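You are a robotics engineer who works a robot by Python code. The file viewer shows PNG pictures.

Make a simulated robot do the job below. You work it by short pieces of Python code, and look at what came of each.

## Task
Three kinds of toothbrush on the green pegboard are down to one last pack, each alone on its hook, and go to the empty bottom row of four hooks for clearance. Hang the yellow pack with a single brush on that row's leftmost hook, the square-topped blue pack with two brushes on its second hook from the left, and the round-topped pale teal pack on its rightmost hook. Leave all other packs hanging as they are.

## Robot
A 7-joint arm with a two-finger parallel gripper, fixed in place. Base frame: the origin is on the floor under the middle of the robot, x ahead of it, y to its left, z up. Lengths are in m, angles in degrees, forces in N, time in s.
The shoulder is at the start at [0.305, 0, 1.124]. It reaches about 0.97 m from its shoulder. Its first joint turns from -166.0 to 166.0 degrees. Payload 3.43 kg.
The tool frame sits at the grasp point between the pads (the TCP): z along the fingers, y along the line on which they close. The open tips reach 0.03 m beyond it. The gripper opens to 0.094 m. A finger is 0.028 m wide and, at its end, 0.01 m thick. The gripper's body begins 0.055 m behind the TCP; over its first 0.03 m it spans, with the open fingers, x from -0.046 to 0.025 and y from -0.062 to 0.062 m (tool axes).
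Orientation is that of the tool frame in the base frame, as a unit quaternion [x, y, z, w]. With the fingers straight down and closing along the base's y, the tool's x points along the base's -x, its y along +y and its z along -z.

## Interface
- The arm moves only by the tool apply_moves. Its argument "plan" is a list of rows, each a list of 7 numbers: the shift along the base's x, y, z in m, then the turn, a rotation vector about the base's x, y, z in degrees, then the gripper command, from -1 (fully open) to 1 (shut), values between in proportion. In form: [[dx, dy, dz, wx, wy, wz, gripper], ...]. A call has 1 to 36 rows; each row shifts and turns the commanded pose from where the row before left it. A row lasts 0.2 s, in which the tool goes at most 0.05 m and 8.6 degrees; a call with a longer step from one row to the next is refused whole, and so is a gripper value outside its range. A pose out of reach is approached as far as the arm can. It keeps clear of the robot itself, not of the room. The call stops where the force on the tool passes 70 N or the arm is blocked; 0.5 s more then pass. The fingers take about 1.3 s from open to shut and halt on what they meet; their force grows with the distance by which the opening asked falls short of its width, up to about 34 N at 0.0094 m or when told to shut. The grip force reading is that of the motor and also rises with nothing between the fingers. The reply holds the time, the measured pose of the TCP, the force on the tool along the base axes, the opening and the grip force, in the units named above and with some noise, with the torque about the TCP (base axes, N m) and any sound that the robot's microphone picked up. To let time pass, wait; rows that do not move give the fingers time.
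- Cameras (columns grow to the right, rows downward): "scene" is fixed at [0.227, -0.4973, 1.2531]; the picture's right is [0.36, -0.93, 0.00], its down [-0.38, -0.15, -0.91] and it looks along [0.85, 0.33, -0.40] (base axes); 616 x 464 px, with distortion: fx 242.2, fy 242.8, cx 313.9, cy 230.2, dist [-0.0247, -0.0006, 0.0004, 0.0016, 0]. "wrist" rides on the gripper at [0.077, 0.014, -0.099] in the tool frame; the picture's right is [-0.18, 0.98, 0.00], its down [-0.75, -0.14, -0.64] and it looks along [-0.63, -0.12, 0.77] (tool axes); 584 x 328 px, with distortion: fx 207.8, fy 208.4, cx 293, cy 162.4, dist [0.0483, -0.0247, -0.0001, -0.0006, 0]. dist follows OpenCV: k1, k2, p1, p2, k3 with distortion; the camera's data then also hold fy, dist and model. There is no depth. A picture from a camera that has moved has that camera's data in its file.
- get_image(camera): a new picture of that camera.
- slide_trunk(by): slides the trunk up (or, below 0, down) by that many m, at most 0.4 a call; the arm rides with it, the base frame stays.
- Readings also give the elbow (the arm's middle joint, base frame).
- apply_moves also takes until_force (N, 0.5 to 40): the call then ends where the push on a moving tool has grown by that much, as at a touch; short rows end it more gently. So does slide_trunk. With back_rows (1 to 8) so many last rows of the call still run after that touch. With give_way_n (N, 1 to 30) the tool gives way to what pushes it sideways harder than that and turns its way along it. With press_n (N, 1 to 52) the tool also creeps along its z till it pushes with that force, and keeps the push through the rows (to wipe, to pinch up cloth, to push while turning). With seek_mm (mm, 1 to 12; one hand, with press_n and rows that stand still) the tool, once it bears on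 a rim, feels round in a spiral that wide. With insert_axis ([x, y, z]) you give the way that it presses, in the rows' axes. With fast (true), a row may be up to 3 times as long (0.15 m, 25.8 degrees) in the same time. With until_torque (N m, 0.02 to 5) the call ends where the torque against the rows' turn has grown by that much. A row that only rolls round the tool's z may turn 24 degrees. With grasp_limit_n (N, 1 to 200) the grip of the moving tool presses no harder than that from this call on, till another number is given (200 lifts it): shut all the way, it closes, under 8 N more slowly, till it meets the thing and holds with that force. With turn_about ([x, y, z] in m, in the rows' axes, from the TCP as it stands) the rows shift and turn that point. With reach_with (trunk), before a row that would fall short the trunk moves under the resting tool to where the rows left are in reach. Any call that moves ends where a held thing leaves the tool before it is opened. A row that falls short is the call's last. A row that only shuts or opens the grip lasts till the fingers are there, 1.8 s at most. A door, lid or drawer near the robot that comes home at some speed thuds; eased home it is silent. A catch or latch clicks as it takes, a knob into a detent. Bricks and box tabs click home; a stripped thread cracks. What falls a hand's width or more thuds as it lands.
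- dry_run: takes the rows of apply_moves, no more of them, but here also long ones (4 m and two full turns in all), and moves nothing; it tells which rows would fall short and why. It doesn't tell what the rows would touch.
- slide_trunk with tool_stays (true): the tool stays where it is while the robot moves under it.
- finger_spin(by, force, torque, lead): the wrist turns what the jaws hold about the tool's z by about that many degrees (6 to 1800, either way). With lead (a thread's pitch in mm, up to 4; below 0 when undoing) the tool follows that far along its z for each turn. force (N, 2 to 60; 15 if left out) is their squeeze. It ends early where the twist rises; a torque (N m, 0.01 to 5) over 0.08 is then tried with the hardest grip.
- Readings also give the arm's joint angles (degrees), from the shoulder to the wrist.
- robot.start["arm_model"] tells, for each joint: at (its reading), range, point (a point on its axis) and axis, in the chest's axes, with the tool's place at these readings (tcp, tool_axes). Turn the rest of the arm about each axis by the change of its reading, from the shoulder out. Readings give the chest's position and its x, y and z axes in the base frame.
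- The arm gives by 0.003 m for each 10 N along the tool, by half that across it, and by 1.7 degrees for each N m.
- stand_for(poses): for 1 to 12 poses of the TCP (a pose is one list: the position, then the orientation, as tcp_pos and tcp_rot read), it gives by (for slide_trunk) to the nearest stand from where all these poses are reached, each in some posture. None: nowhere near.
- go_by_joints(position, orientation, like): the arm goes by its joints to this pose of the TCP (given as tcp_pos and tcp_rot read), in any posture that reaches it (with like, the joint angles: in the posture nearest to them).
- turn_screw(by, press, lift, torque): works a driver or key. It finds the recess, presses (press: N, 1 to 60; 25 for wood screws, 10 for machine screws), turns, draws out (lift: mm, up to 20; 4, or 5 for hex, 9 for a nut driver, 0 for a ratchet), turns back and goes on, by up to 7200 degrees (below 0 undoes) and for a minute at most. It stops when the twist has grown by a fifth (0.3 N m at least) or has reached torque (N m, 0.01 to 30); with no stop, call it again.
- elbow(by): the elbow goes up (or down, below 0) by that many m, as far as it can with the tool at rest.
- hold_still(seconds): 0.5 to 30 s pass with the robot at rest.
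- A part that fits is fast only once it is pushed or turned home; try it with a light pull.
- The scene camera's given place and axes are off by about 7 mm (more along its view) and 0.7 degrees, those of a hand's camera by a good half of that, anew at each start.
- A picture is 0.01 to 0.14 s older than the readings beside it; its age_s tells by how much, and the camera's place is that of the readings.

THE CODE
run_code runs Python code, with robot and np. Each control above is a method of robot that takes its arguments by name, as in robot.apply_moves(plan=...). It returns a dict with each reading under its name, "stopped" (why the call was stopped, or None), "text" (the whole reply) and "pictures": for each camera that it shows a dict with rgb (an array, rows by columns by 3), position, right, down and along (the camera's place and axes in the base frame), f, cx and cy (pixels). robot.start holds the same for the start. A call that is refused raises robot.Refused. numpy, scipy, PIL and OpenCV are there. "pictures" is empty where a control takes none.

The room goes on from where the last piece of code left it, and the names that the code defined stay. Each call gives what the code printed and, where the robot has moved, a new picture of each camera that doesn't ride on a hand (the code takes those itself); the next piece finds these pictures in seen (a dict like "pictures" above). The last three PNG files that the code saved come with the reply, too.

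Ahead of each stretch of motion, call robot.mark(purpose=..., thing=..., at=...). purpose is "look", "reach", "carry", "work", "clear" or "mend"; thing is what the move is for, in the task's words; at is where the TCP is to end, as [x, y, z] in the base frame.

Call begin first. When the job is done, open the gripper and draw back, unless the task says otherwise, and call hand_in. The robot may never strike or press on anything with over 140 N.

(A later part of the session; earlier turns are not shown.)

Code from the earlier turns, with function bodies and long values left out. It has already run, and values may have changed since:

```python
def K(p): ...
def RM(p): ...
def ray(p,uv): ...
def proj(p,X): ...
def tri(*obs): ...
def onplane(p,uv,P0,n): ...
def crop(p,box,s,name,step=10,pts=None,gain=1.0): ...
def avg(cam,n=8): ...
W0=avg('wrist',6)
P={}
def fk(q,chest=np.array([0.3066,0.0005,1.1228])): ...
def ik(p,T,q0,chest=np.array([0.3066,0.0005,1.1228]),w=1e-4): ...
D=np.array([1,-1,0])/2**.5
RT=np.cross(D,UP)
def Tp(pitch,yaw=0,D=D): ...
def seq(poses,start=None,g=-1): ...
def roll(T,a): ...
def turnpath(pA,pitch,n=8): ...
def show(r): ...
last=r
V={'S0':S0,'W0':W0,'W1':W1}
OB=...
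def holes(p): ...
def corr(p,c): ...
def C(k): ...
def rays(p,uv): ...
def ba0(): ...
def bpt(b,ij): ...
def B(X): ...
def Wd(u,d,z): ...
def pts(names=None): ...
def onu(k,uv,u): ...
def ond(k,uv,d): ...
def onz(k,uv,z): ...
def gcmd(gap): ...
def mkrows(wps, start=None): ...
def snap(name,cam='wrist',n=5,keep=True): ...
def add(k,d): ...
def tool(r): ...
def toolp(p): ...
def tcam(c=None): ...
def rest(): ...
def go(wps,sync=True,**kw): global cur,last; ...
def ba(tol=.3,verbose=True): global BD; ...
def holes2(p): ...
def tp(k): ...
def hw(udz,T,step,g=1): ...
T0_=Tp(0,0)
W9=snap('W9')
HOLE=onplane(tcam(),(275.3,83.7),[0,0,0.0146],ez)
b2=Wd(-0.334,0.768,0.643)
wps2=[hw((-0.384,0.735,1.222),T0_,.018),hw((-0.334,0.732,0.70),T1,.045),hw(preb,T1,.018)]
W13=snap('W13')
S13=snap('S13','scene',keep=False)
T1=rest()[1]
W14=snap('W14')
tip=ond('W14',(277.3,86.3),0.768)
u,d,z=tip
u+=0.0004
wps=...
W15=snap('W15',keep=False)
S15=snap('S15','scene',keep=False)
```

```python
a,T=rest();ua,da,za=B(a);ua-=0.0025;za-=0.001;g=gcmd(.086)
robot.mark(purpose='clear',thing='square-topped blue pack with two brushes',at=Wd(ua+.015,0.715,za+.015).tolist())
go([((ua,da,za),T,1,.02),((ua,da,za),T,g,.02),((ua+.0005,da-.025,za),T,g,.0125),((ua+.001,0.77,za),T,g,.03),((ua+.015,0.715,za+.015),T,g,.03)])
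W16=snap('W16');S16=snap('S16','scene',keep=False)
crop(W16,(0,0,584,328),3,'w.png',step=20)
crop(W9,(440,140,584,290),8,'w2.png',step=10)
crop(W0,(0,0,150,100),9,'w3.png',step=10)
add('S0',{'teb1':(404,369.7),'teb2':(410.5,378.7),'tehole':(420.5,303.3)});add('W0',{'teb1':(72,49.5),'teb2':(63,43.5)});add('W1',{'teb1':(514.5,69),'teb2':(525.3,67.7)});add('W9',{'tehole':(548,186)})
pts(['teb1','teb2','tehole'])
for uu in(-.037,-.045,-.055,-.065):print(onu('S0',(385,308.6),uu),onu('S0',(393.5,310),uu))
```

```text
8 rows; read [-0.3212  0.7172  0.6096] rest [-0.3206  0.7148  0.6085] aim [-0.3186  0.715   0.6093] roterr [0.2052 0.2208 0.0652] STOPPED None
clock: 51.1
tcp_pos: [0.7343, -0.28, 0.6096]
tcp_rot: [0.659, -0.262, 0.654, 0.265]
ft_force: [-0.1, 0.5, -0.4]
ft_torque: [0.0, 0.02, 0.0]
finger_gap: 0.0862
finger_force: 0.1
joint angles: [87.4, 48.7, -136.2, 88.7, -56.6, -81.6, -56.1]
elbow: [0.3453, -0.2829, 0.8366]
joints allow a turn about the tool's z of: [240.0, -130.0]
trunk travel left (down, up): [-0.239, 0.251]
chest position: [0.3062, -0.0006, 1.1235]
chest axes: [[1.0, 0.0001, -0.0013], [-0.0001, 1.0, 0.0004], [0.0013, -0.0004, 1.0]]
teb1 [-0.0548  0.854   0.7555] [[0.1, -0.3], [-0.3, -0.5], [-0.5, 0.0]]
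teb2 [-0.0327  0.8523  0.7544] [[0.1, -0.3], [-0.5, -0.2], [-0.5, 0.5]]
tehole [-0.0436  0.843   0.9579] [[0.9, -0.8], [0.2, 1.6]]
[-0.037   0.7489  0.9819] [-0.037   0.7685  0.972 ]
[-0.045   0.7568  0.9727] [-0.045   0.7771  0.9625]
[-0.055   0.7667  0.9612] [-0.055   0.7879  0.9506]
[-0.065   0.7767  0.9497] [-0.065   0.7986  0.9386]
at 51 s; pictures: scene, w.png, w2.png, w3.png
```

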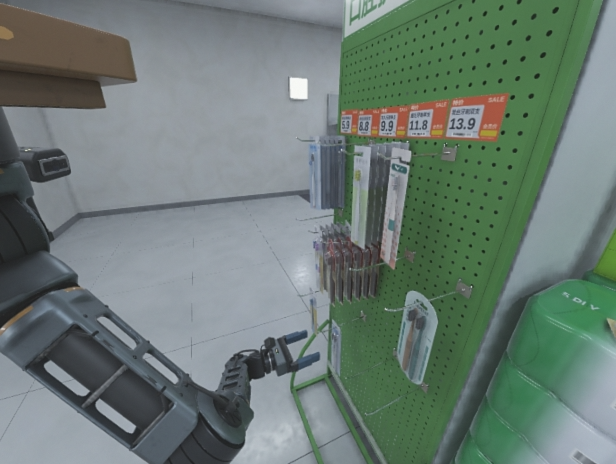

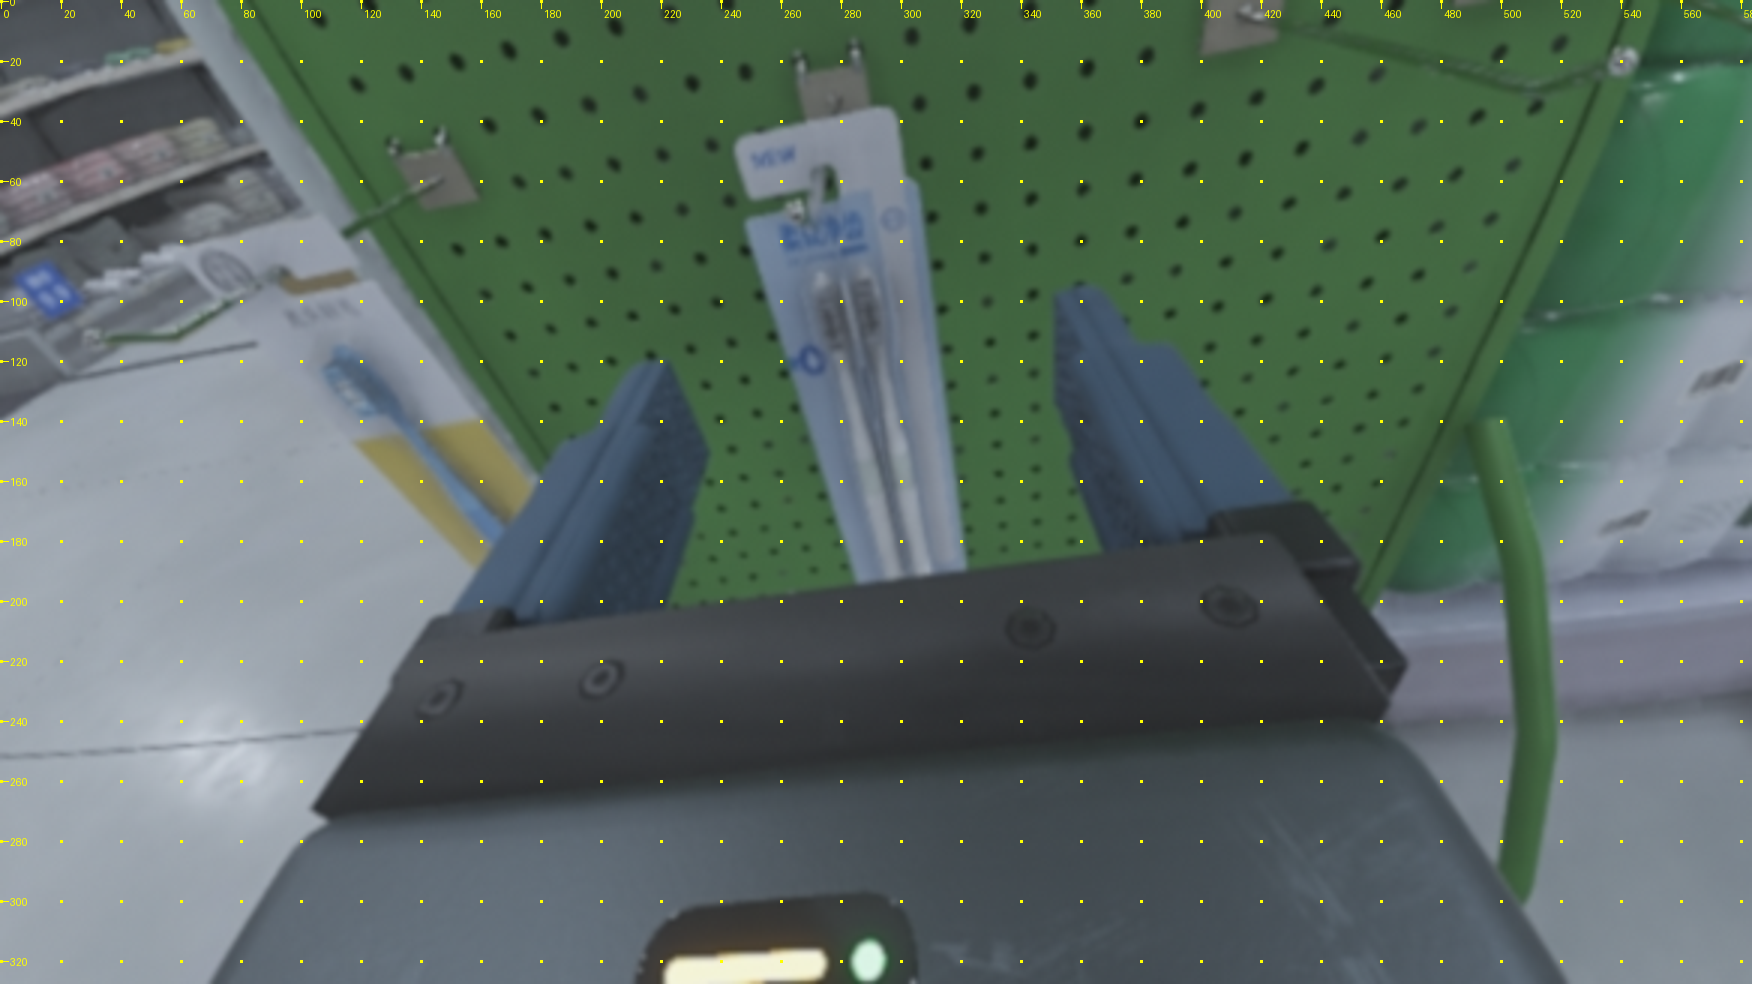

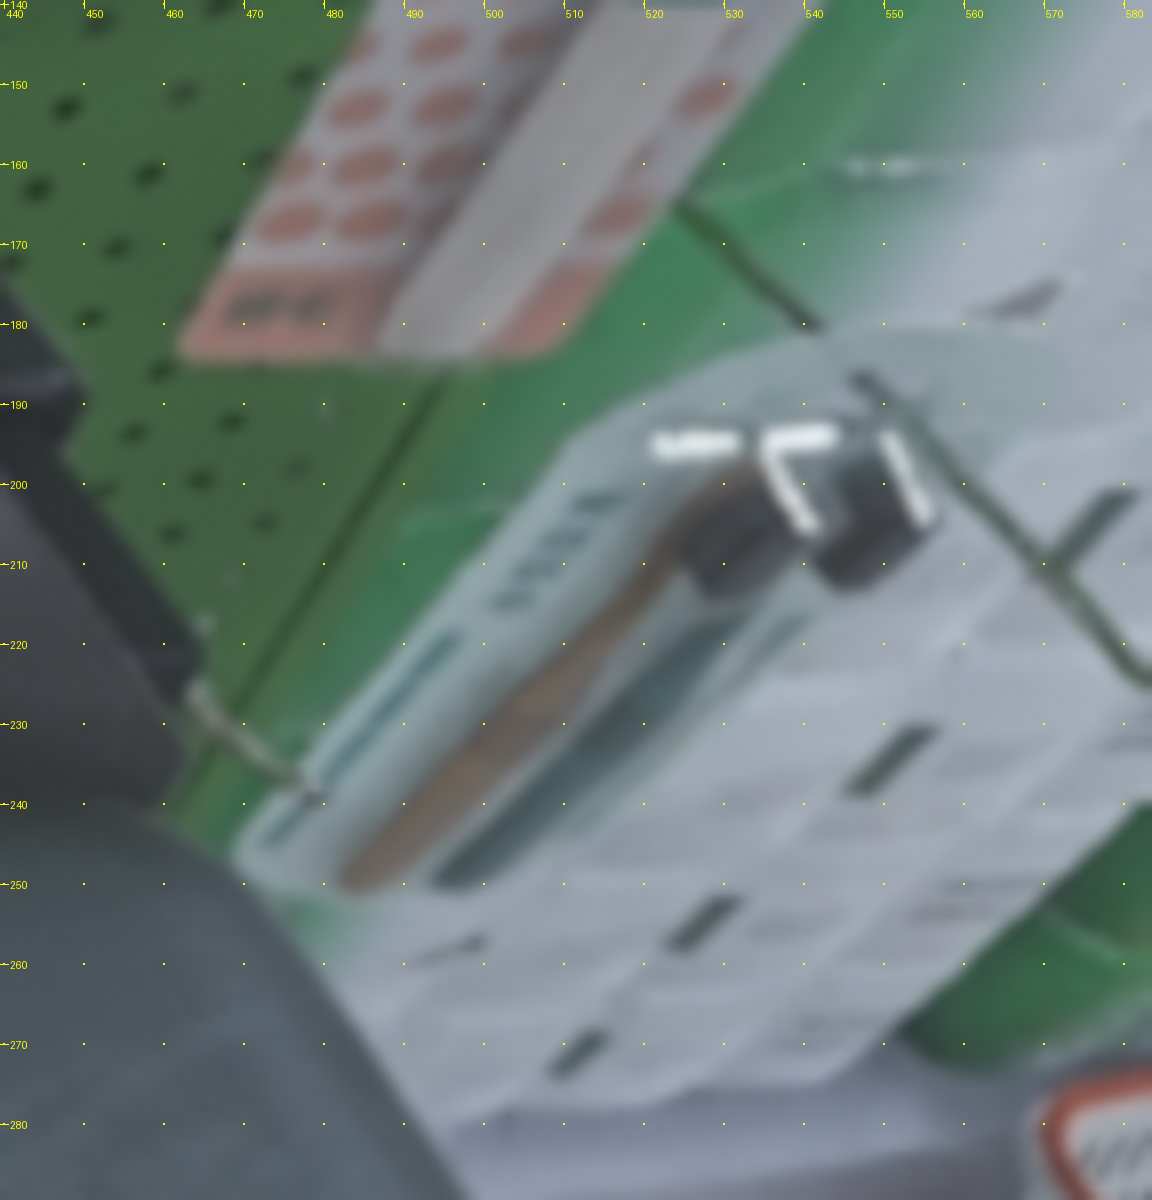

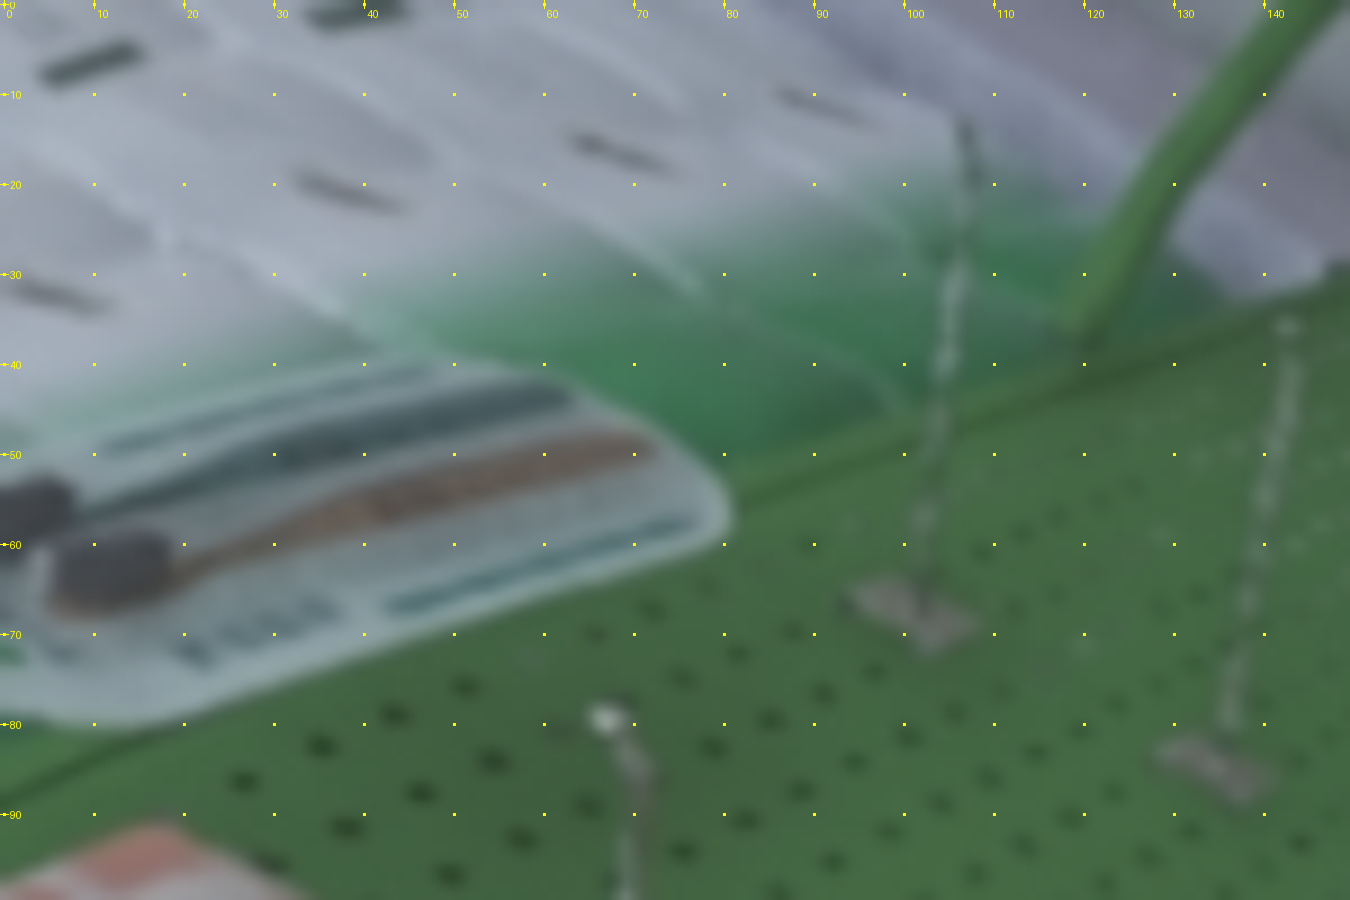

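```python
add('S0',{'teL1':(403.8,321.5),'teL2':(398.8,353.5),'teR1':(427,346),'teR2':(418.7,379),'tehole':(420.7,303.2)})
add('W0',{'teL1':(42.5,67.2),'teL2':(77,57.3),'teR1':(10.5,49.7),'teR2':(48,40.6)})
add('W9',{'teL1':(496.5,218.7),'teL2':(473,245),'tehole':(547.3,187),'teb1':(483,250.3),'teb2':(494.5,250)});add('W1',{'teL1':(550.5,17.3),'teL2':(508.5,62)})
add('W1',{'bar1':(557,79),'bar2':(524.5,104.7)});add('W9',{'bar1':(551,234.7),'bar2':(527.5,255.2)})
pts(['teL1','teL2','teR1','teR2','teb1','teb2','tehole','bar1','bar2'])
for uv in((404,310),(401,330),(397,355),(437,322),(431,346),(423,376),(418,291.5)):print(uv,ond('S0',uv,0.849))
print('stack',B(tri((C('W9'),(567,177.5)),(C('S0'),(581,458)))[0]),tri((C('W9'),(567,177.5)),(C('S0'),(581,458)))[1])
X,r_=tri((C('W16'),(572,126)),(C('W1'),(524.5,84.5)),(C('W0'),(38.5,21)));print(B(X),r_)
X,r_=tri((C('W16'),(496,141)),(C('W1'),(451,124)),(C('W0'),(119.5,37)));print('brace',B(X),r_)
wps=[((-0.29,0.703,0.645),T0_,-1,.05),((-0.075,0.703,0.885),T0_,-1,.046),((-0.046,0.73,0.912),T0_,-1,.026)]
more=[((-0.044,0.83,0.912),T0_,1,1),((-0.052,0.735,0.925),T0_,1,1),((-0.052,0.71,0.92),T0_,1,1),((-0.058,0.71,0.65),T0_,1,1),((-0.06,0.75,0.60),T0_,1,1),((-0.06,0.82,0.585),T0_,1,1),((-0.06,0.68,0.585),T0_,1,1)]
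cur=rest();print(robot.dry_run(plan=mkrows(wps+more)[0])['text'])
q=np.array(last['joint angles'])
for w_ in wps+more:
    q,e=ik(Wd(*w_[0]),w_[1],q);print(q.round(),round(e,4),fk(q)[2][3])
```

```text
teL1 [-0.0788  0.8495  0.8785] [[0.1, -0.1], [-0.2, 0.1], [0.1, 0.2], [-0.2, 0.2]]
teL2 [-0.08    0.856   0.7773] [[-0.2, 0.2], [-0.6, 0.3], [-0.4, 0.2], [-0.1, 0.2]]
teR1 [-0.0123  0.8456  0.8774] [[0.0, -0.0], [0.0, -0.0]]
teR2 [-0.0145  0.8516  0.7757] [[-0.2, 0.2], [-0.1, 0.3]]
teb1 [-0.0547  0.8538  0.7556] [[0.1, -0.3], [-0.3, -0.6], [-0.3, 0.0], [-0.3, -0.1]]
teb2 [-0.0327  0.8523  0.7545] [[0.1, -0.3], [-0.5, -0.2], [-0.4, 0.5], [-0.1, 0.1]]
tehole [-0.044   0.8433  0.957 ] [[0.5, -0.5], [0.1, 0.9]]
bar1 [0.3269 0.9915 0.5048] [[0.1, 0.0], [-0.1, -0.1]]
bar2 [0.3211 0.9935 0.3691] [[0.2, 0.1], [-0.2, -0.1]]
(404, 310) [-0.084   0.849   0.9054]
(401, 330) [-0.0811  0.849   0.8521]
(397, 355) [-0.0778  0.849   0.7787]
(437, 322) [-0.0085  0.849   0.9391]
(431, 346) [-0.0069  0.849   0.8813]
(423, 376) [-0.0056  0.849   0.7988]
(418, 291.5) [-0.0607  0.849   0.9693]
stack [0.2026 0.9809 0.7898] [[0.1, 1.5], [1.7, -1.3]]
[0.4366 1.1532 0.2547] [[5.2, -5.9], [-11.2, 4.8], [-6.2, -3.1]]
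brace [0.0173 0.9398 0.4026] [[-1.4, -0.5], [-0.0, 0.2], [-0.4, -0.5]]
would fall short: row 18 (row 18: the arm would meet the robot's body; short by 0.016 m and 0.0 degrees; another posture of the arm reaches the last pose; with reach_with the robot looks for a place from which the rows are in reach)
[  93.   53. -139.   97.  -56.  -84.  -58.] 0.0 [ 0.3146 -0.3044  0.8585]
[ 119.   92. -136.  130.  -47.  -70.  -52.] 0.0 [ 0.1302 -0.3639  1.1073]
[ 120.   96. -133.  127.  -45.  -64.  -48.] 0.0 [ 0.1269 -0.3623  1.14  ]
[ 111.   95. -128.  112.  -39.  -58.  -45.] 0.0 [ 0.1904 -0.3873  1.1327]
[ 119.   97. -131.  128.  -43.  -65.  -49.] 0.0 [ 0.1321 -0.3643  1.1496]
[ 123.   96. -132.  131.  -45.  -65.  -51.] 0.0 [ 0.1096 -0.3534  1.1375]
[ 117.   65. -146.   94.  -70.  -66.  -38.] 0.0 [ 0.1676 -0.3241  0.9257]
[ 107.   61. -145.   78.  -68.  -67.  -30.] 0.0 [ 0.2287 -0.3266  0.8988]
[  97.   58. -140.   63.  -67.  -62.  -22.] 0.0 [ 0.2898 -0.3247  0.884 ]
[ 121.   56. -147.   84.  -80.  -64.  -34.] 0.0 [ 0.16   -0.279   0.8702]
at 51 s; pictures: scene
```

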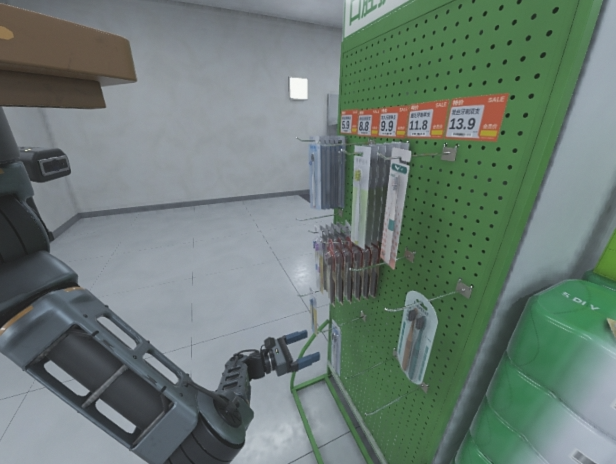

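```python
TT=Tp(0,-4)
wps=[((-0.29,0.703,0.645),T0_,-1,.05),((-0.078,0.703,0.888),TT,-1,.047),((-0.052,0.735,0.914),TT,-1,.026)]
robot.mark(purpose='reach',thing='round-topped pale teal pack',at=Wd(-0.046,0.83,0.914).tolist())
go(wps)
W17=snap('W17');S17=snap('S17','scene',keep=False)
crop(W17,(0,0,584,328),3,'w.png',step=20,pts=proj(C('W17'),[P[n] for n in P if n[:2]=='te']))
crop(W17,(220,5,345,170),8,'w2.png',step=5)
```

```text
10 rows; read [-0.0528  0.7361  0.9137] rest [-0.0525  0.7338  0.9118] aim [-0.052  0.735  0.914] roterr [-0.0899 -0.227  -0.4863] STOPPED None
clock: 54.1
tcp_pos: [0.5578, -0.4832, 0.9137]
tcp_rot: [0.641, -0.295, 0.644, 0.295]
ft_force: [0.3, -0.3, 0.2]
ft_torque: [-0.03, 0.0, 0.0]
finger_gap: 0.0943
finger_force: 0.1
joint angles: [121.3, 91.0, -128.4, 128.1, -40.0, -66.7, -56.8]
elbow: [0.1207, -0.3601, 1.1093]
joints allow a turn about the tool's z of: [0.0, -130.0]
trunk travel left (down, up): [-0.239, 0.251]
chest position: [0.3061, -0.0001, 1.1234]
chest axes: [[1.0, 0.0, -0.001], [0.0, 1.0, 0.0008], [0.001, -0.0008, 1.0]]
at 54 s; pictures: scene, w.png, w2.png
```

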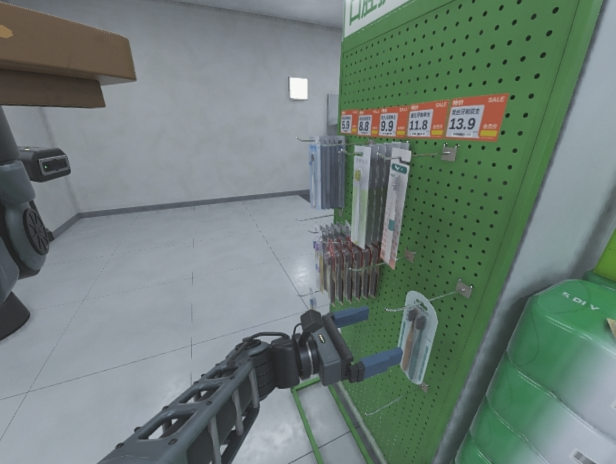

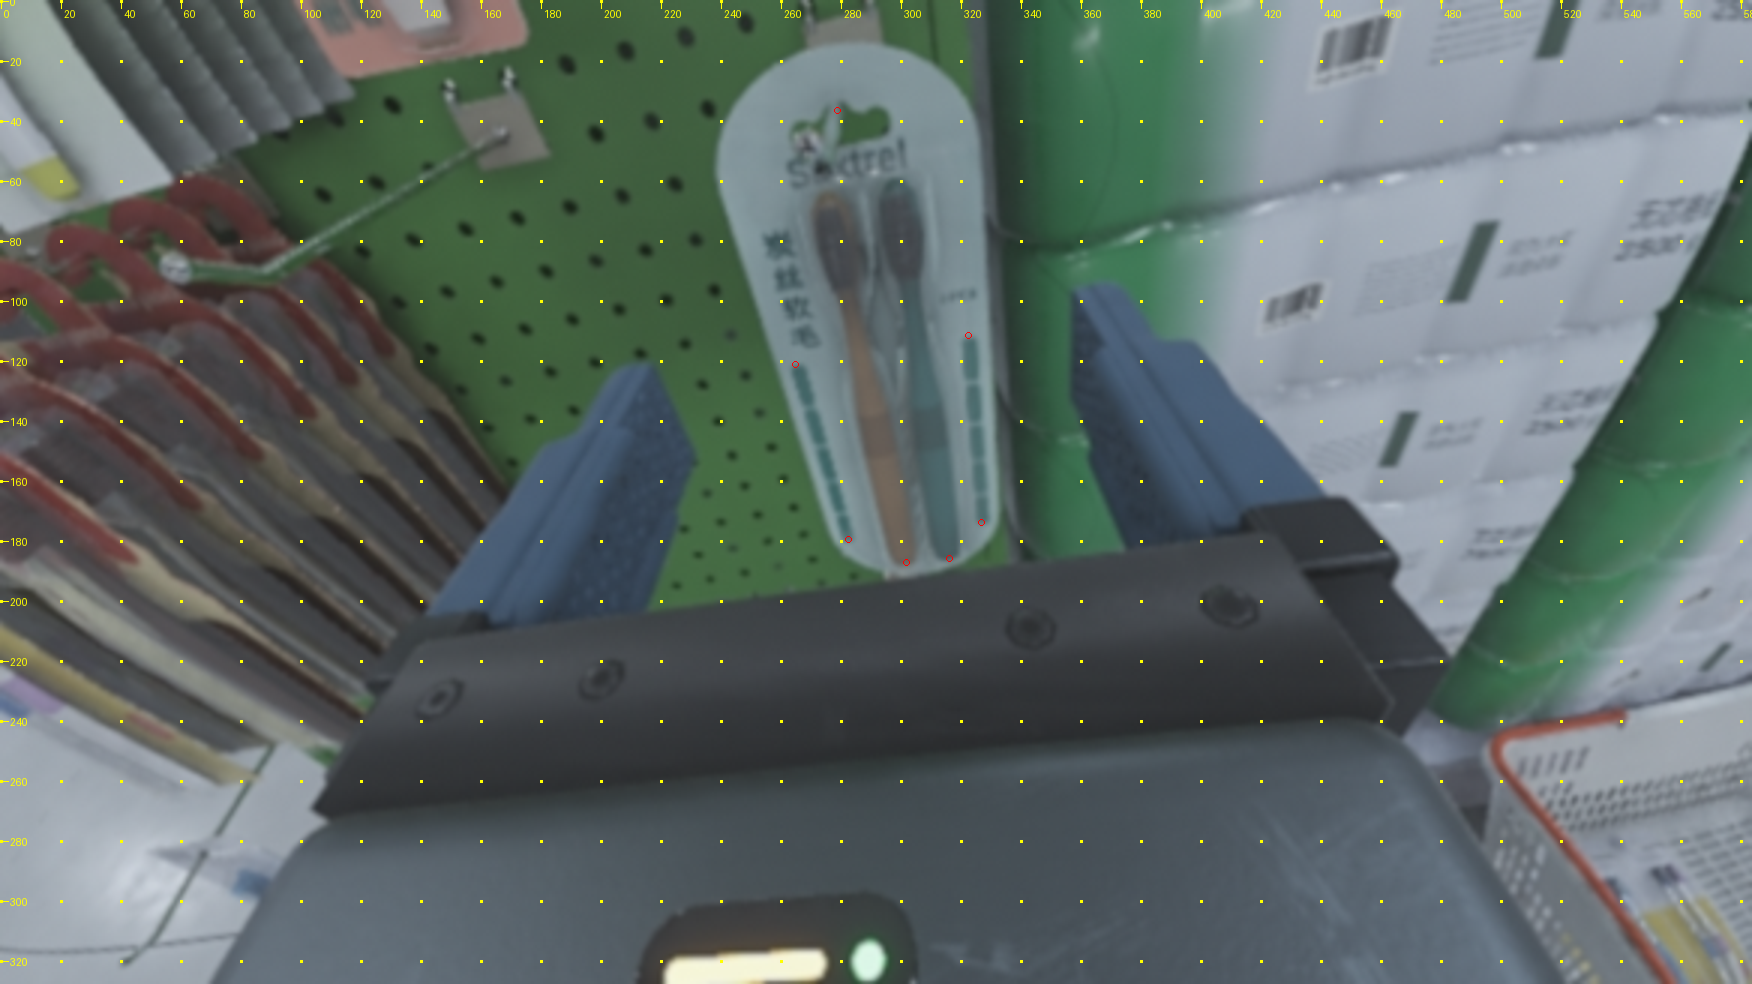

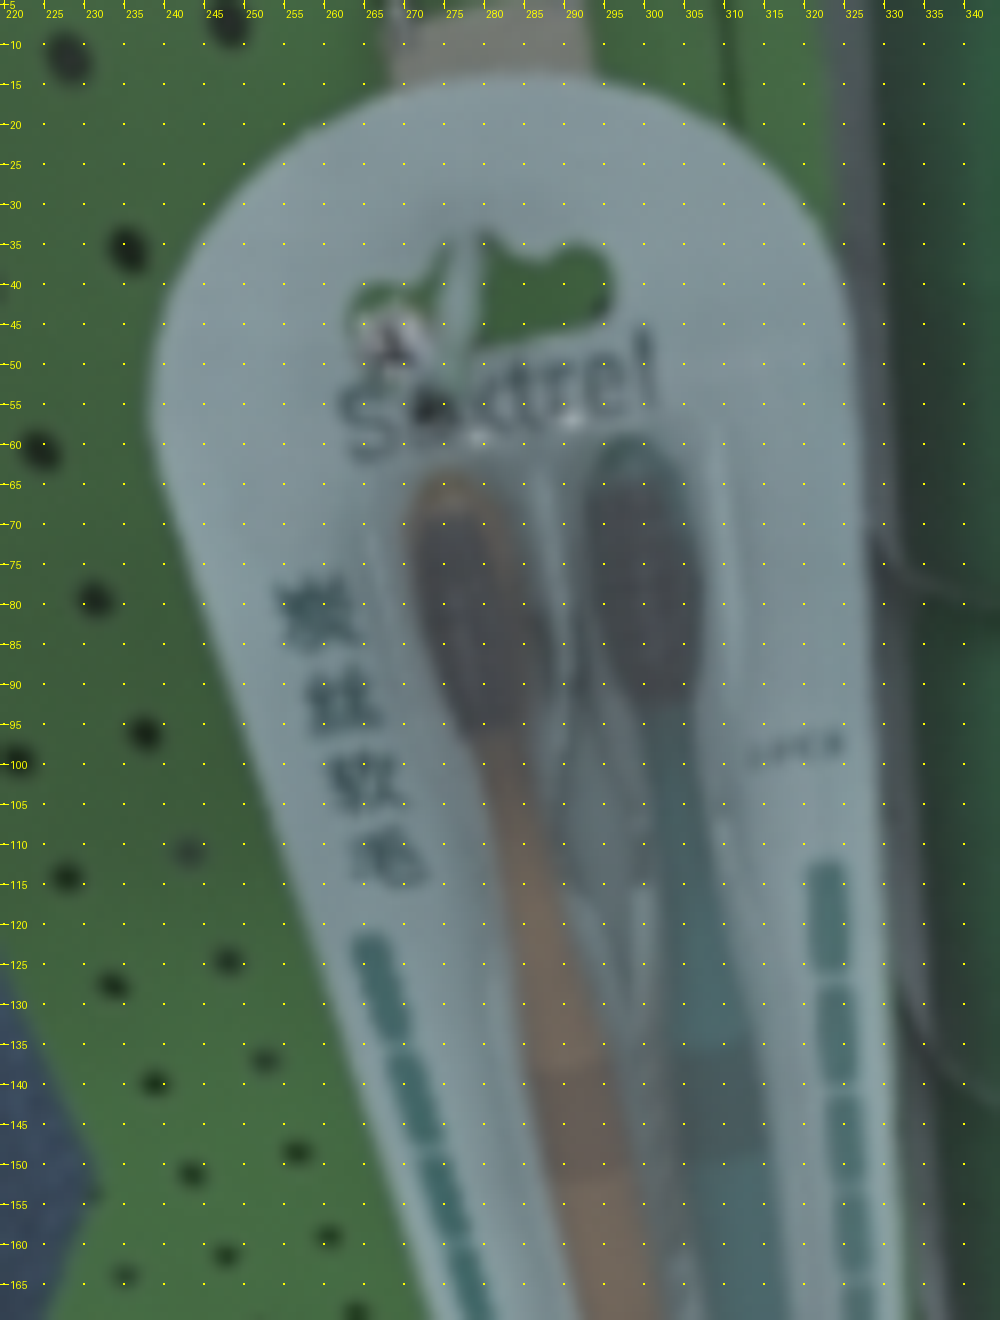

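```python
for k in('W4','W14'): V.pop(k,None)
add('W17',{'teL1':(265.3,121.3),'teR1':(322.7,112),'tehole':(278,36),'m5tip':(268.5,47),'m4tip':(57.7,88.5)})
add('S0',{'m5tip':(385.2,308.7)})
add('W13',{'b3tip':(573.5,32.7),'b1tip':(25.5,128.3),'b2tip':(280.7,83.5)});add('W16',{'b3tip':(540.5,20),'b1tip':(30.5,112.3),'b2tip':(264.7,69.3)})
ba(.2);pts([n for n in OB if n[:2]=='te' or n in('m5tip','m4tip','b2tip','b3tip','b4tip','b4base')])
Xs=np.array([P[n] for n in('teL1','teL2','teR1','teR2','tehole')]);c_=Xs.mean(0);n_=np.linalg.svd(Xs-c_)[2][2];n_*=np.sign(n_@D);print(B(n_),np.degrees(np.arctan2(-n_@RT,n_@D)))
for uv in((238.5,58),(244.3,80),(252,100),(258.5,120),(326.5,50),(328,80),(329,100),(330,120)):print(uv,B(onplane(C('W17'),uv,c_,n_)))
print(B(tp('W17')[0]),B(toolp(W17)[0]))
```

```text
{'S': array([ 0.0035,  0.0002, -0.012 ,  0.0099,  0.0058, -0.008 ]), 'W': array([ 0.0037,  0.0029, -0.0021,  0.0006,  0.0057,  0.0013])} [-0.0008  0.9489 -0.0239  0.854 ]
W10 16 med 0.15 [0.0001 0.     0.0005 0.0001 0.0003 0.0003]
W11 22 med 0.14 [ 0.0001  0.0006  0.0002  0.0007 -0.0001 -0.0015]
W13 140 med 0.12 [ 0.0007 -0.0005  0.0002  0.0005  0.      0.0006]
W16 155 med 0.11 [-0.0001  0.0002  0.0003  0.0004  0.0001 -0.0007]
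W17 56 med 0.11 [-0.0003 -0.0002 -0.001   0.0008  0.0005 -0.0009]
b4tip [-0.0617  0.7657  0.6437] [[0.1, -0.3], [-0.3, -0.8], [-0.6, -0.3]]
b4base [-0.0617  0.9471  0.6377] [[-0.0, 0.0], [0.0, 0.0]]
b3tip [-0.158   0.7695  0.6425] [[0.1, 0.1], [0.3, 0.1], [0.8, -0.5], [-0.1, -0.2]]
b2tip [-0.3332  0.7683  0.6433] [[-0.4, 0.7], [-0.7, 0.4], [-1.3, -0.3], [-1.7, 0.4]]
m4tip [-0.1861  0.774   0.9668] [[0.1, 0.2], [0.0, 0.1], [-0.7, -0.3]]
teb1 [-0.0548  0.8539  0.7556] [[0.1, -0.2], [-0.3, -0.5], [-0.3, -0.0], [-0.3, -0.1]]
teb2 [-0.0328  0.8525  0.7544] [[0.1, -0.3], [-0.5, -0.2], [-0.4, 0.4], [-0.1, 0.1]]
tehole [-0.0445  0.8431  0.9576] [[0.4, -0.8], [0.3, 0.7], [0.5, 0.9]]
teL1 [-0.0788  0.8497  0.8784] [[0.2, -0.0], [-0.2, 0.1], [0.2, 0.2], [-0.1, 0.1], [-0.3, 0.2]]
teL2 [-0.0801  0.8561  0.7772] [[-0.2, 0.2], [-0.6, 0.3], [-0.3, 0.2], [-0.0, 0.2]]
teR1 [-0.0123  0.8457  0.8773] [[0.1, 0.1], [-0.0, -0.1], [-0.2, -0.0]]
teR2 [-0.0146  0.8517  0.7758] [[-0.2, 0.2], [-0.1, 0.3]]
m5tip [-0.0508  0.7632  0.9656] [[-0.2, -0.2], [0.0, 0.1]]
[0.0642 0.9962 0.0583] -3.6857225303020544
(238.5, 58) [-0.0846  0.8462  0.948 ]
(244.3, 80) [-0.0862  0.8475  0.9279]
(252, 100) [-0.0853  0.8487  0.9063]
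(258.5, 120) [-0.0856  0.8502  0.8816]
(326.5, 50) [-0.0037  0.8415  0.9393]
(328, 80) [-0.0039  0.8431  0.9119]
(329, 100) [-0.0042  0.8444  0.8902]
(330, 120) [-0.0045  0.8459  0.8652]
[-0.0525  0.7333  0.9127] [-0.0525  0.7338  0.9118]
at 54 s; pictures: none, as the robot has not moved
```

```python
gt=B(Wd(-0.0448,0.8457,0.914)-TT@[0,0.0005,0.015]);print(gt)
robot.mark(purpose='reach',thing='round-topped pale teal pack',at=Wd(*gt).tolist())
go([(B(Wd(*gt)-0.027*TT[:,2]),TT,-1,.024),(gt,TT,-1,.009)])
W18=snap('W18');S18=snap('S18','scene',keep=False)
crop(W18,(150,0,450,220),5,'w.png',step=10,pts=proj(C('W18'),[P[n] for n in P if n[:2]=='te' or n=='m5tip']))
```

```text
[-0.0463  0.8308  0.914 ]
6 rows; read [-0.0448  0.833   0.9164] rest [-0.0447  0.8318  0.9151] aim [-0.0463  0.8308  0.914 ] roterr [-0.1808 -0.1267  0.1278] STOPPED None
clock: 56.4
tcp_pos: [0.6207, -0.5573, 0.9164]
tcp_rot: [0.643, -0.293, 0.645, 0.293]
ft_force: [-0.3, 0.3, 0.7]
ft_torque: [-0.03, 0.02, 0.01]
finger_gap: 0.0943
finger_force: 0.0
joint angles: [112.7, 90.4, -123.0, 113.0, -35.1, -58.7, -53.5]
elbow: [0.1808, -0.3852, 1.1084]
joints allow a turn about the tool's z of: [50.0, -140.0]
trunk travel left (down, up): [-0.239, 0.251]
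chest position: [0.3062, -0.0002, 1.1234]
chest axes: [[1.0, 0.0, -0.001], [0.0, 1.0, 0.0009], [0.001, -0.0009, 1.0]]
at 56 s; pictures: scene, w.png
```

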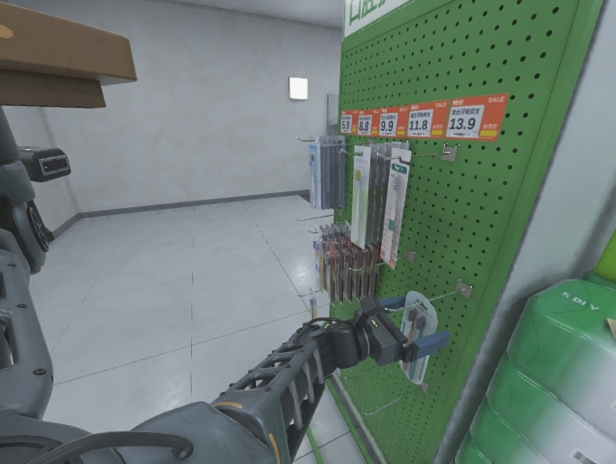

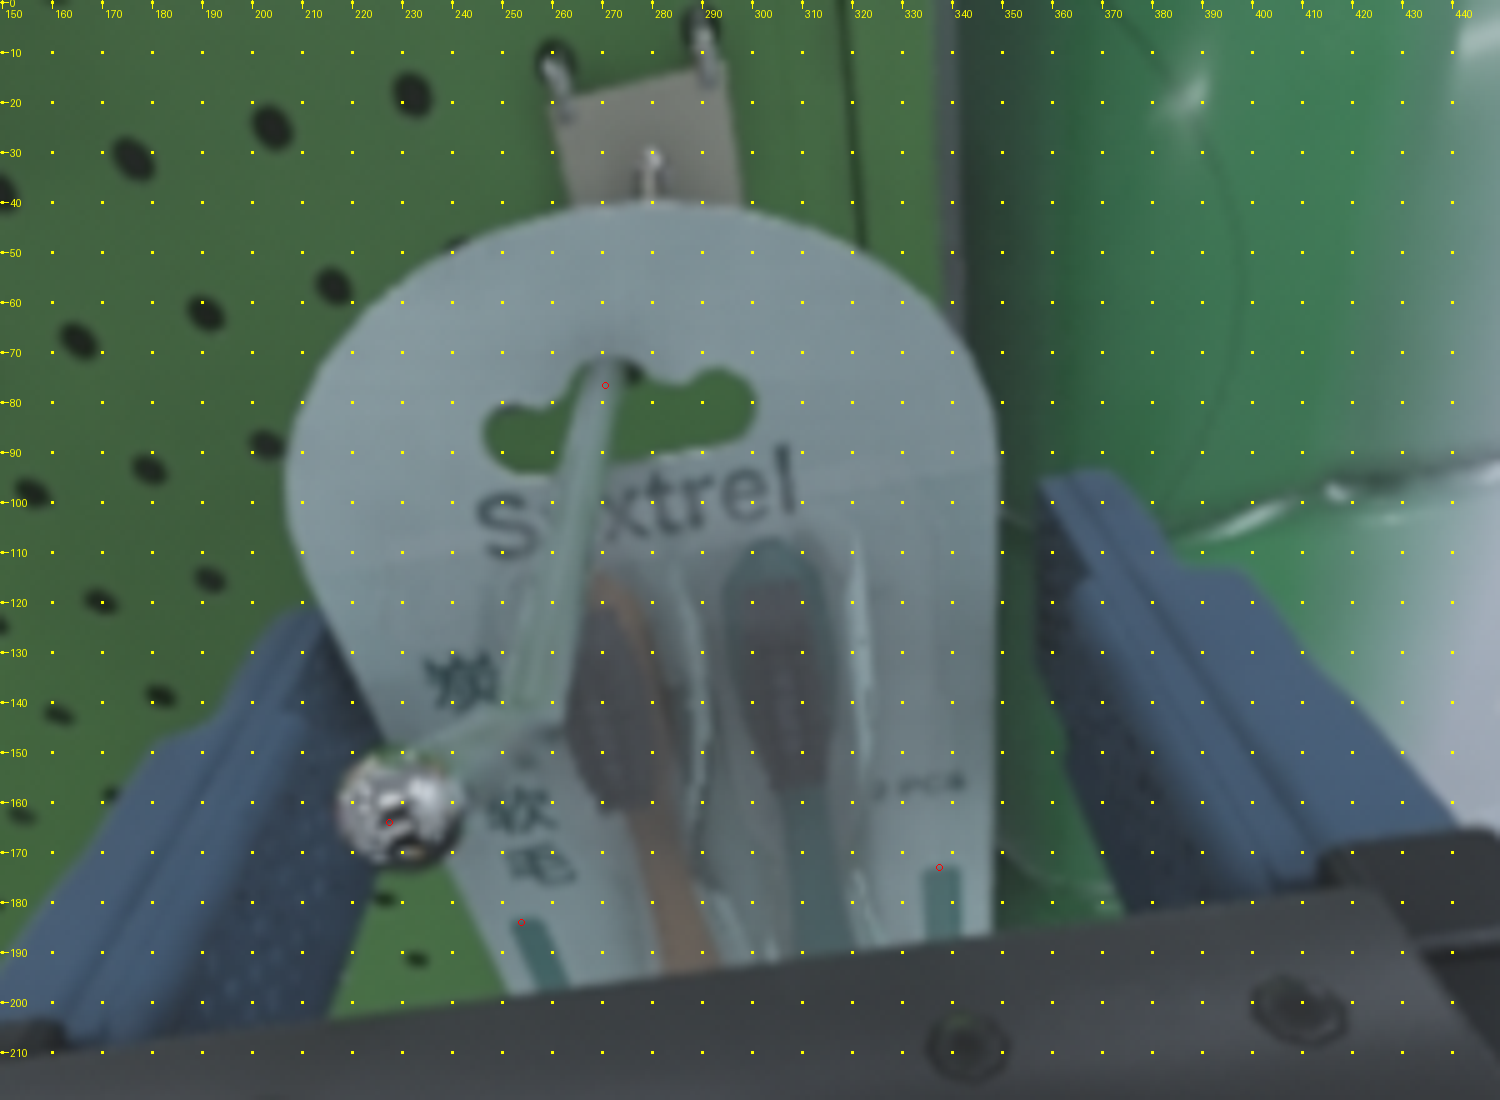

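```python
add('W18',{'teL1':(254.5,183.3),'teR1':(337.8,172.8),'m5tip':(229.3,161.5)})
ba(.2,False);pts(['teL1','teR1','m5tip','tehole'])
a,T=tp('W18');print(B(a))
ct=T.T@(c_-a);nt=T.T@n_
L=onplane(tcam(),(222.5,140),ct,nt);Rr=onplane(tcam(),(348.6,130),ct,nt);print(L,Rr,(L+Rr)/2)
dy=(L[1]+Rr[1])/2-0.0005
assert abs(dy)<.004
a,T=rest();t_=B(a+T@[0,dy,0])
go([(t_,T,-1,.02),(t_,T,1,.02),(t_,T,1,.02)],grasp_limit_n=12)
W19=snap('W19')
crop(W19,(150,0,450,220),5,'w.png',step=10,pts=proj(C('W19'),[P[n] for n in P if n[:2]=='te' or n=='m5tip']))
crop(W19,(235,55,315,115),16,'w2.png',step=5,gain=1.3)
```

```text
teL1 [-0.0786  0.8498  0.8783] [[0.2, 0.0], [-0.2, 0.1], [0.2, 0.1], [-0.1, 0.1], [-0.1, 0.2], [-0.4, 0.4]]
teR1 [-0.0122  0.8458  0.8774] [[0.1, 0.1], [-0.1, -0.1], [-0.2, -0.1], [-0.2, 0.0]]
m5tip [-0.0507  0.7633  0.9657] [[-0.1, -0.3], [0.1, 0.1], [-0.7, 0.9]]
tehole [-0.0445  0.8432  0.9577] [[0.4, -0.8], [0.3, 0.7], [0.5, 0.9]]
[-0.0449  0.8317  0.915 ]
[ 0.0087 -0.0419  0.0132] [0.0006 0.04   0.0139] [ 0.0047 -0.0009  0.0136]
3 rows; read [-0.0459  0.833   0.9164] rest [-0.0461  0.834   0.9151] aim [-0.0462  0.8319  0.9151] roterr [ 0.0447  0.1756 -0.0093] STOPPED None
clock: 58.6
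tcp_pos: [0.6215, -0.5566, 0.9164]
tcp_rot: [0.643, -0.291, 0.644, 0.294]
ft_force: [-0.4, 0.3, 1.4]
mean force: [-0.14, 0.22, 0.42]
ft_torque: [0.02, 0.01, -0.02]
finger_gap: 0.0795
finger_force: 10.9
joint angles: [112.5, 90.5, -123.0, 112.9, -34.8, -58.7, -53.8]
elbow: [0.1811, -0.3857, 1.1083]
joints allow a turn about the tool's z of: [50.0, -140.0]
trunk travel left (down, up): [-0.239, 0.251]
chest position: [0.3062, -0.0002, 1.1234]
chest axes: [[1.0, 0.0, -0.0011], [0.0, 1.0, 0.0009], [0.0011, -0.0009, 1.0]]
at 59 s; pictures: scene, w.png, w2.png
```

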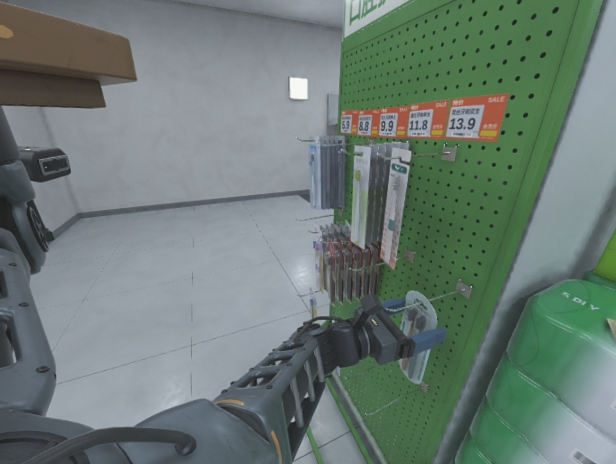

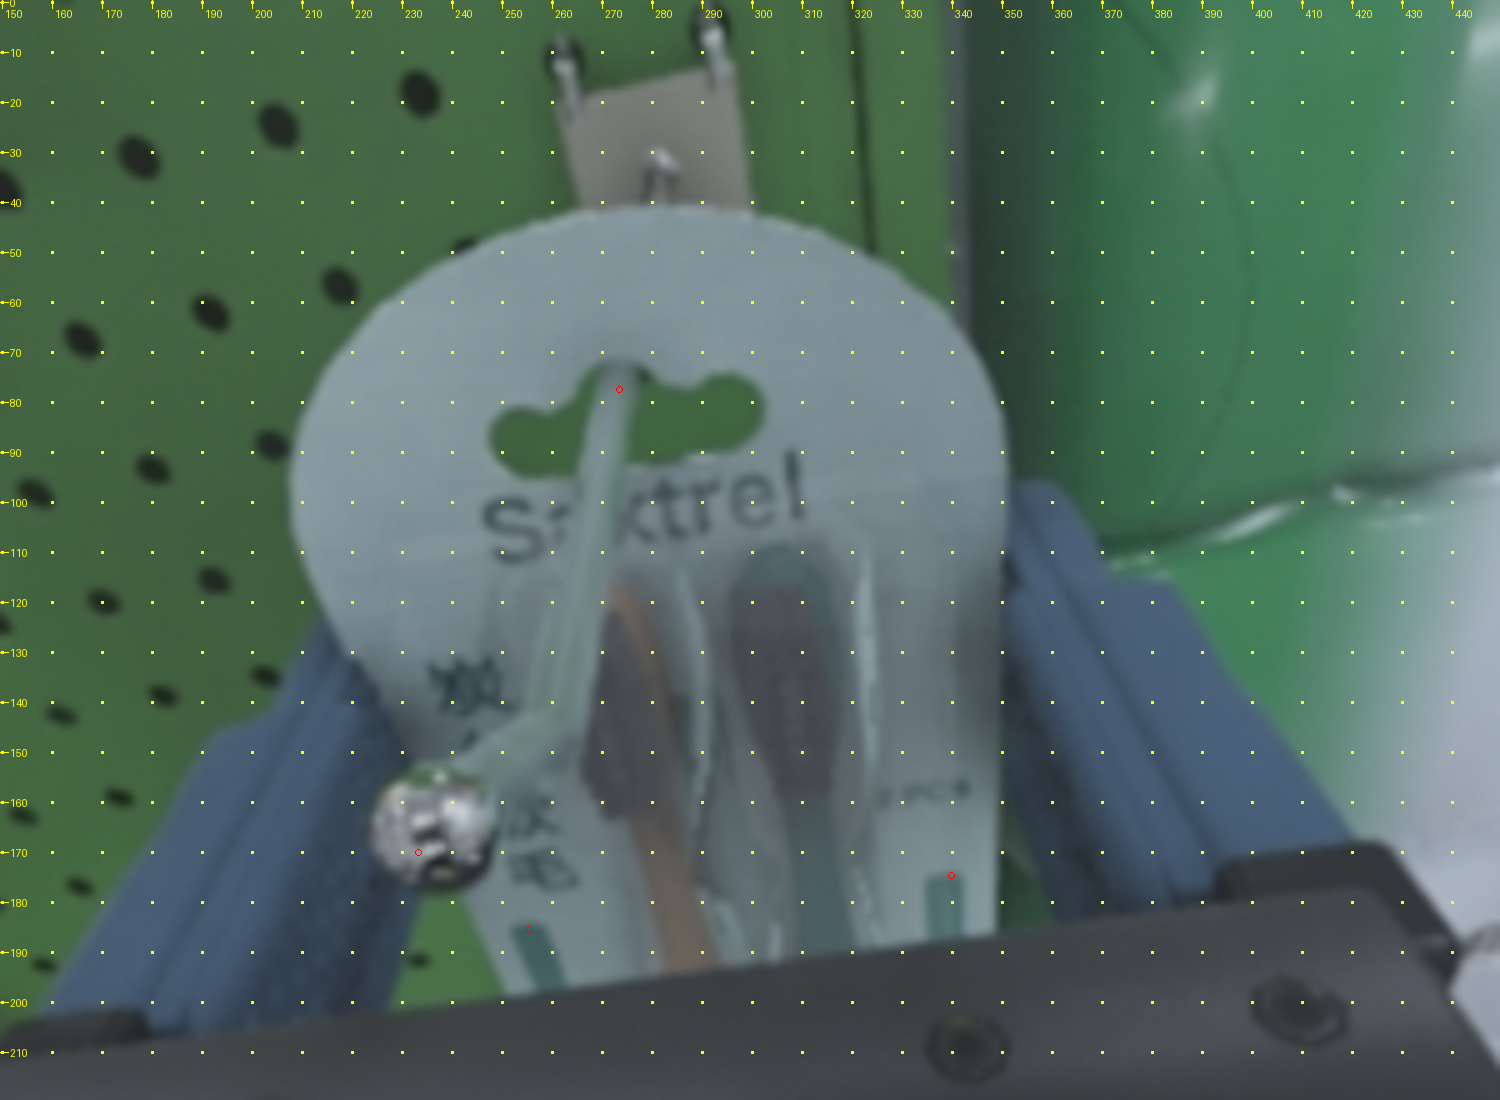

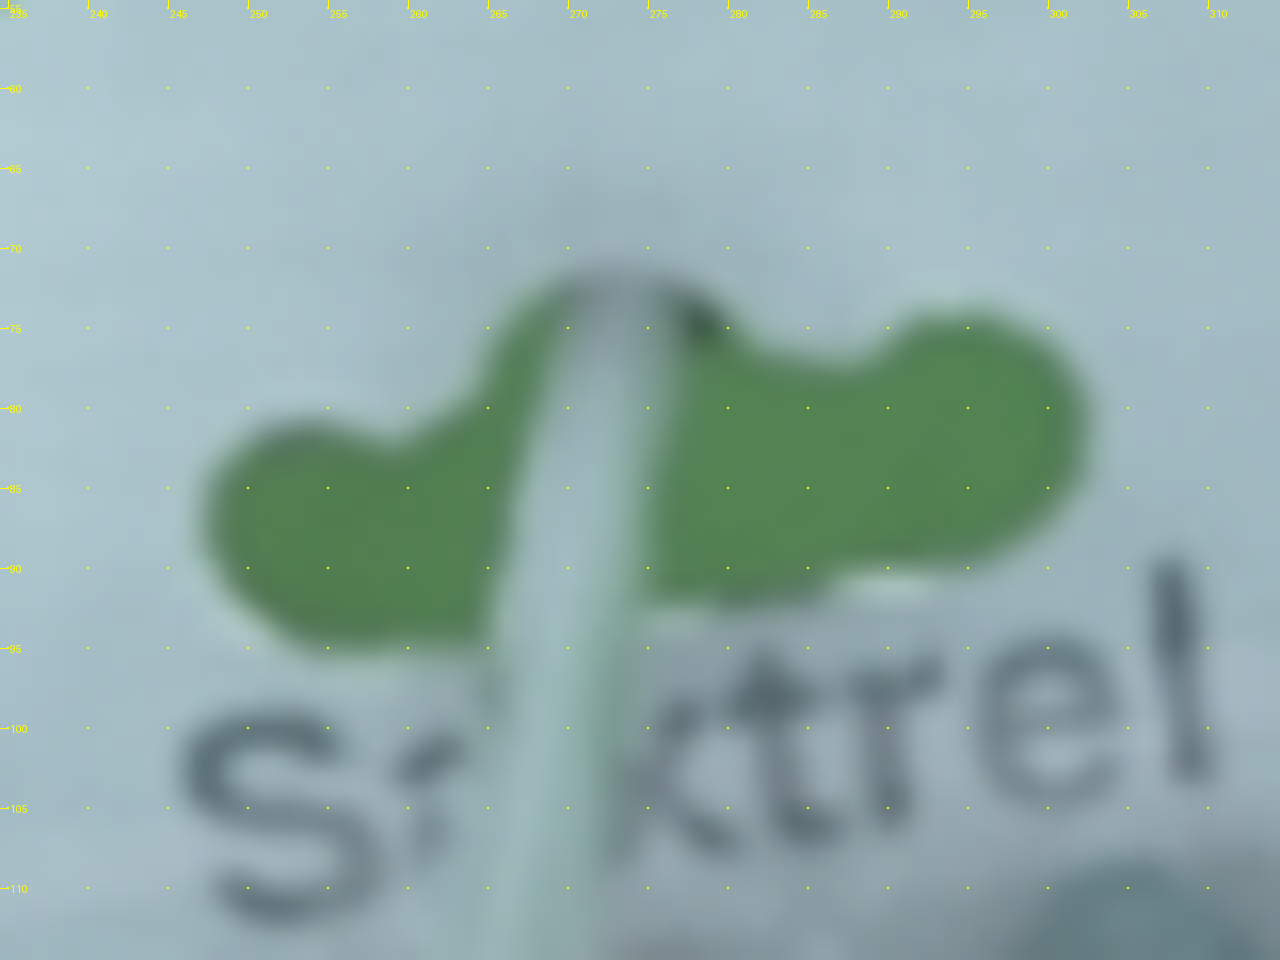

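```python
add('W19',{'m5tip':(236.3,165.6)});ba(.2,False);pts(['m5tip','b4tip','b4base'])
a,T=tp('W19');OFF=toolp(W19)[0]-a;print('OFF',B(OFF))
ct=T.T@(c_-a);nt=T.T@n_
HOLE=onplane(tcam(),(274.3,83),ct,nt);print(HOLE,B(a+T@HOLE))
for uv in((273,71.3),(273,75.7),(275.5,93)):print(B(a+T@onplane(tcam(),uv,ct,nt)))
for uv in((269.7,92),(265,120),(260,145)):print(onz('W19',uv,0.9568))
print('base',ond('W19',(281.7,33),0.946))
print('b4 bend',B(tri((C('S0'),(370.5,413.7)),(C('W1'),(489,127)),(C('W0'),(107.5,19.5)))[0]))
for uv in((380,408.5),(398,398),(415,390)):print(onu('S0',uv,-0.0617))
for uv in((474,100),(482,114.5)):print(onz('W1',uv,0.635))
for k,uv in(('W16',(567,3.5)),('W16',(582,7.5)),('W13',(570,6)),('W13',(582,10))):print(onu(k,uv,-0.0617))
wps=[hw((-0.0448,0.837,0.957),TT,.007),hw((-0.049,0.784,0.9568),TT,.006),hw((-0.0507,0.7633,0.9658),TT,.005),hw((-0.0518,0.749,0.970),TT,.005)]
vr=HOLE-tcam()['position'];vr/=vr[2];b4=Wd(-0.0615,0.767,0.6432);preb=B(b4-T0_@vr*0.021);print(preb)
wps2=[hw((-0.053,0.724,0.962),TT,.015),hw((-0.058,0.724,0.70),T0_,.044),hw(preb,T0_,.018)]
cur=rest();print(robot.dry_run(plan=mkrows([(w[0],w[1],1,1) for w in wps+wps2+[hw((-0.0617,0.84,0.63),T0_,1),((-0.065,0.70,0.595),T0_,1,1)]])[0])['text'])
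```

```text
m5tip [-0.0507  0.7636  0.9657] [[-0.0, -0.4], [0.2, 0.1], [-0.5, 0.7], [-0.6, 0.9]]
b4tip [-0.0616  0.7659  0.6438] [[0.1, -0.3], [-0.2, -0.8], [-0.6, -0.3]]
b4base [-0.0617  0.9473  0.6377] [[-0.0, 0.0], [0.0, 0.0]]
OFF [ 0.0002  0.0009 -0.0002]
[0.0394 0.0008 0.0102] [-0.045   0.8433  0.9547]
[-0.0442  0.8429  0.9606]
[-0.0447  0.843   0.9585]
[-0.0456  0.8436  0.9493]
[-0.0467  0.826   0.9568]
[-0.0481  0.7993  0.9568]
[-0.0491  0.7836  0.9568]
base [-0.0362  0.946   0.9618]
b4 bend [-0.061   0.7853  0.633 ]
[-0.0617  0.811   0.6303]
[-0.0617  0.8662  0.6349]
[-0.0617  0.924   0.6301]
[-0.0609  0.8736  0.635 ]
[-0.0617  0.825   0.635 ]
[-0.0617  0.8497  0.6332]
[-0.0617  0.831   0.6345]
[-0.0617  0.8691  0.6344]
[-0.0617  0.8536  0.6347]
[-0.0585  0.746   0.65  ]
every row is in reach
at 59 s; pictures: scene
```

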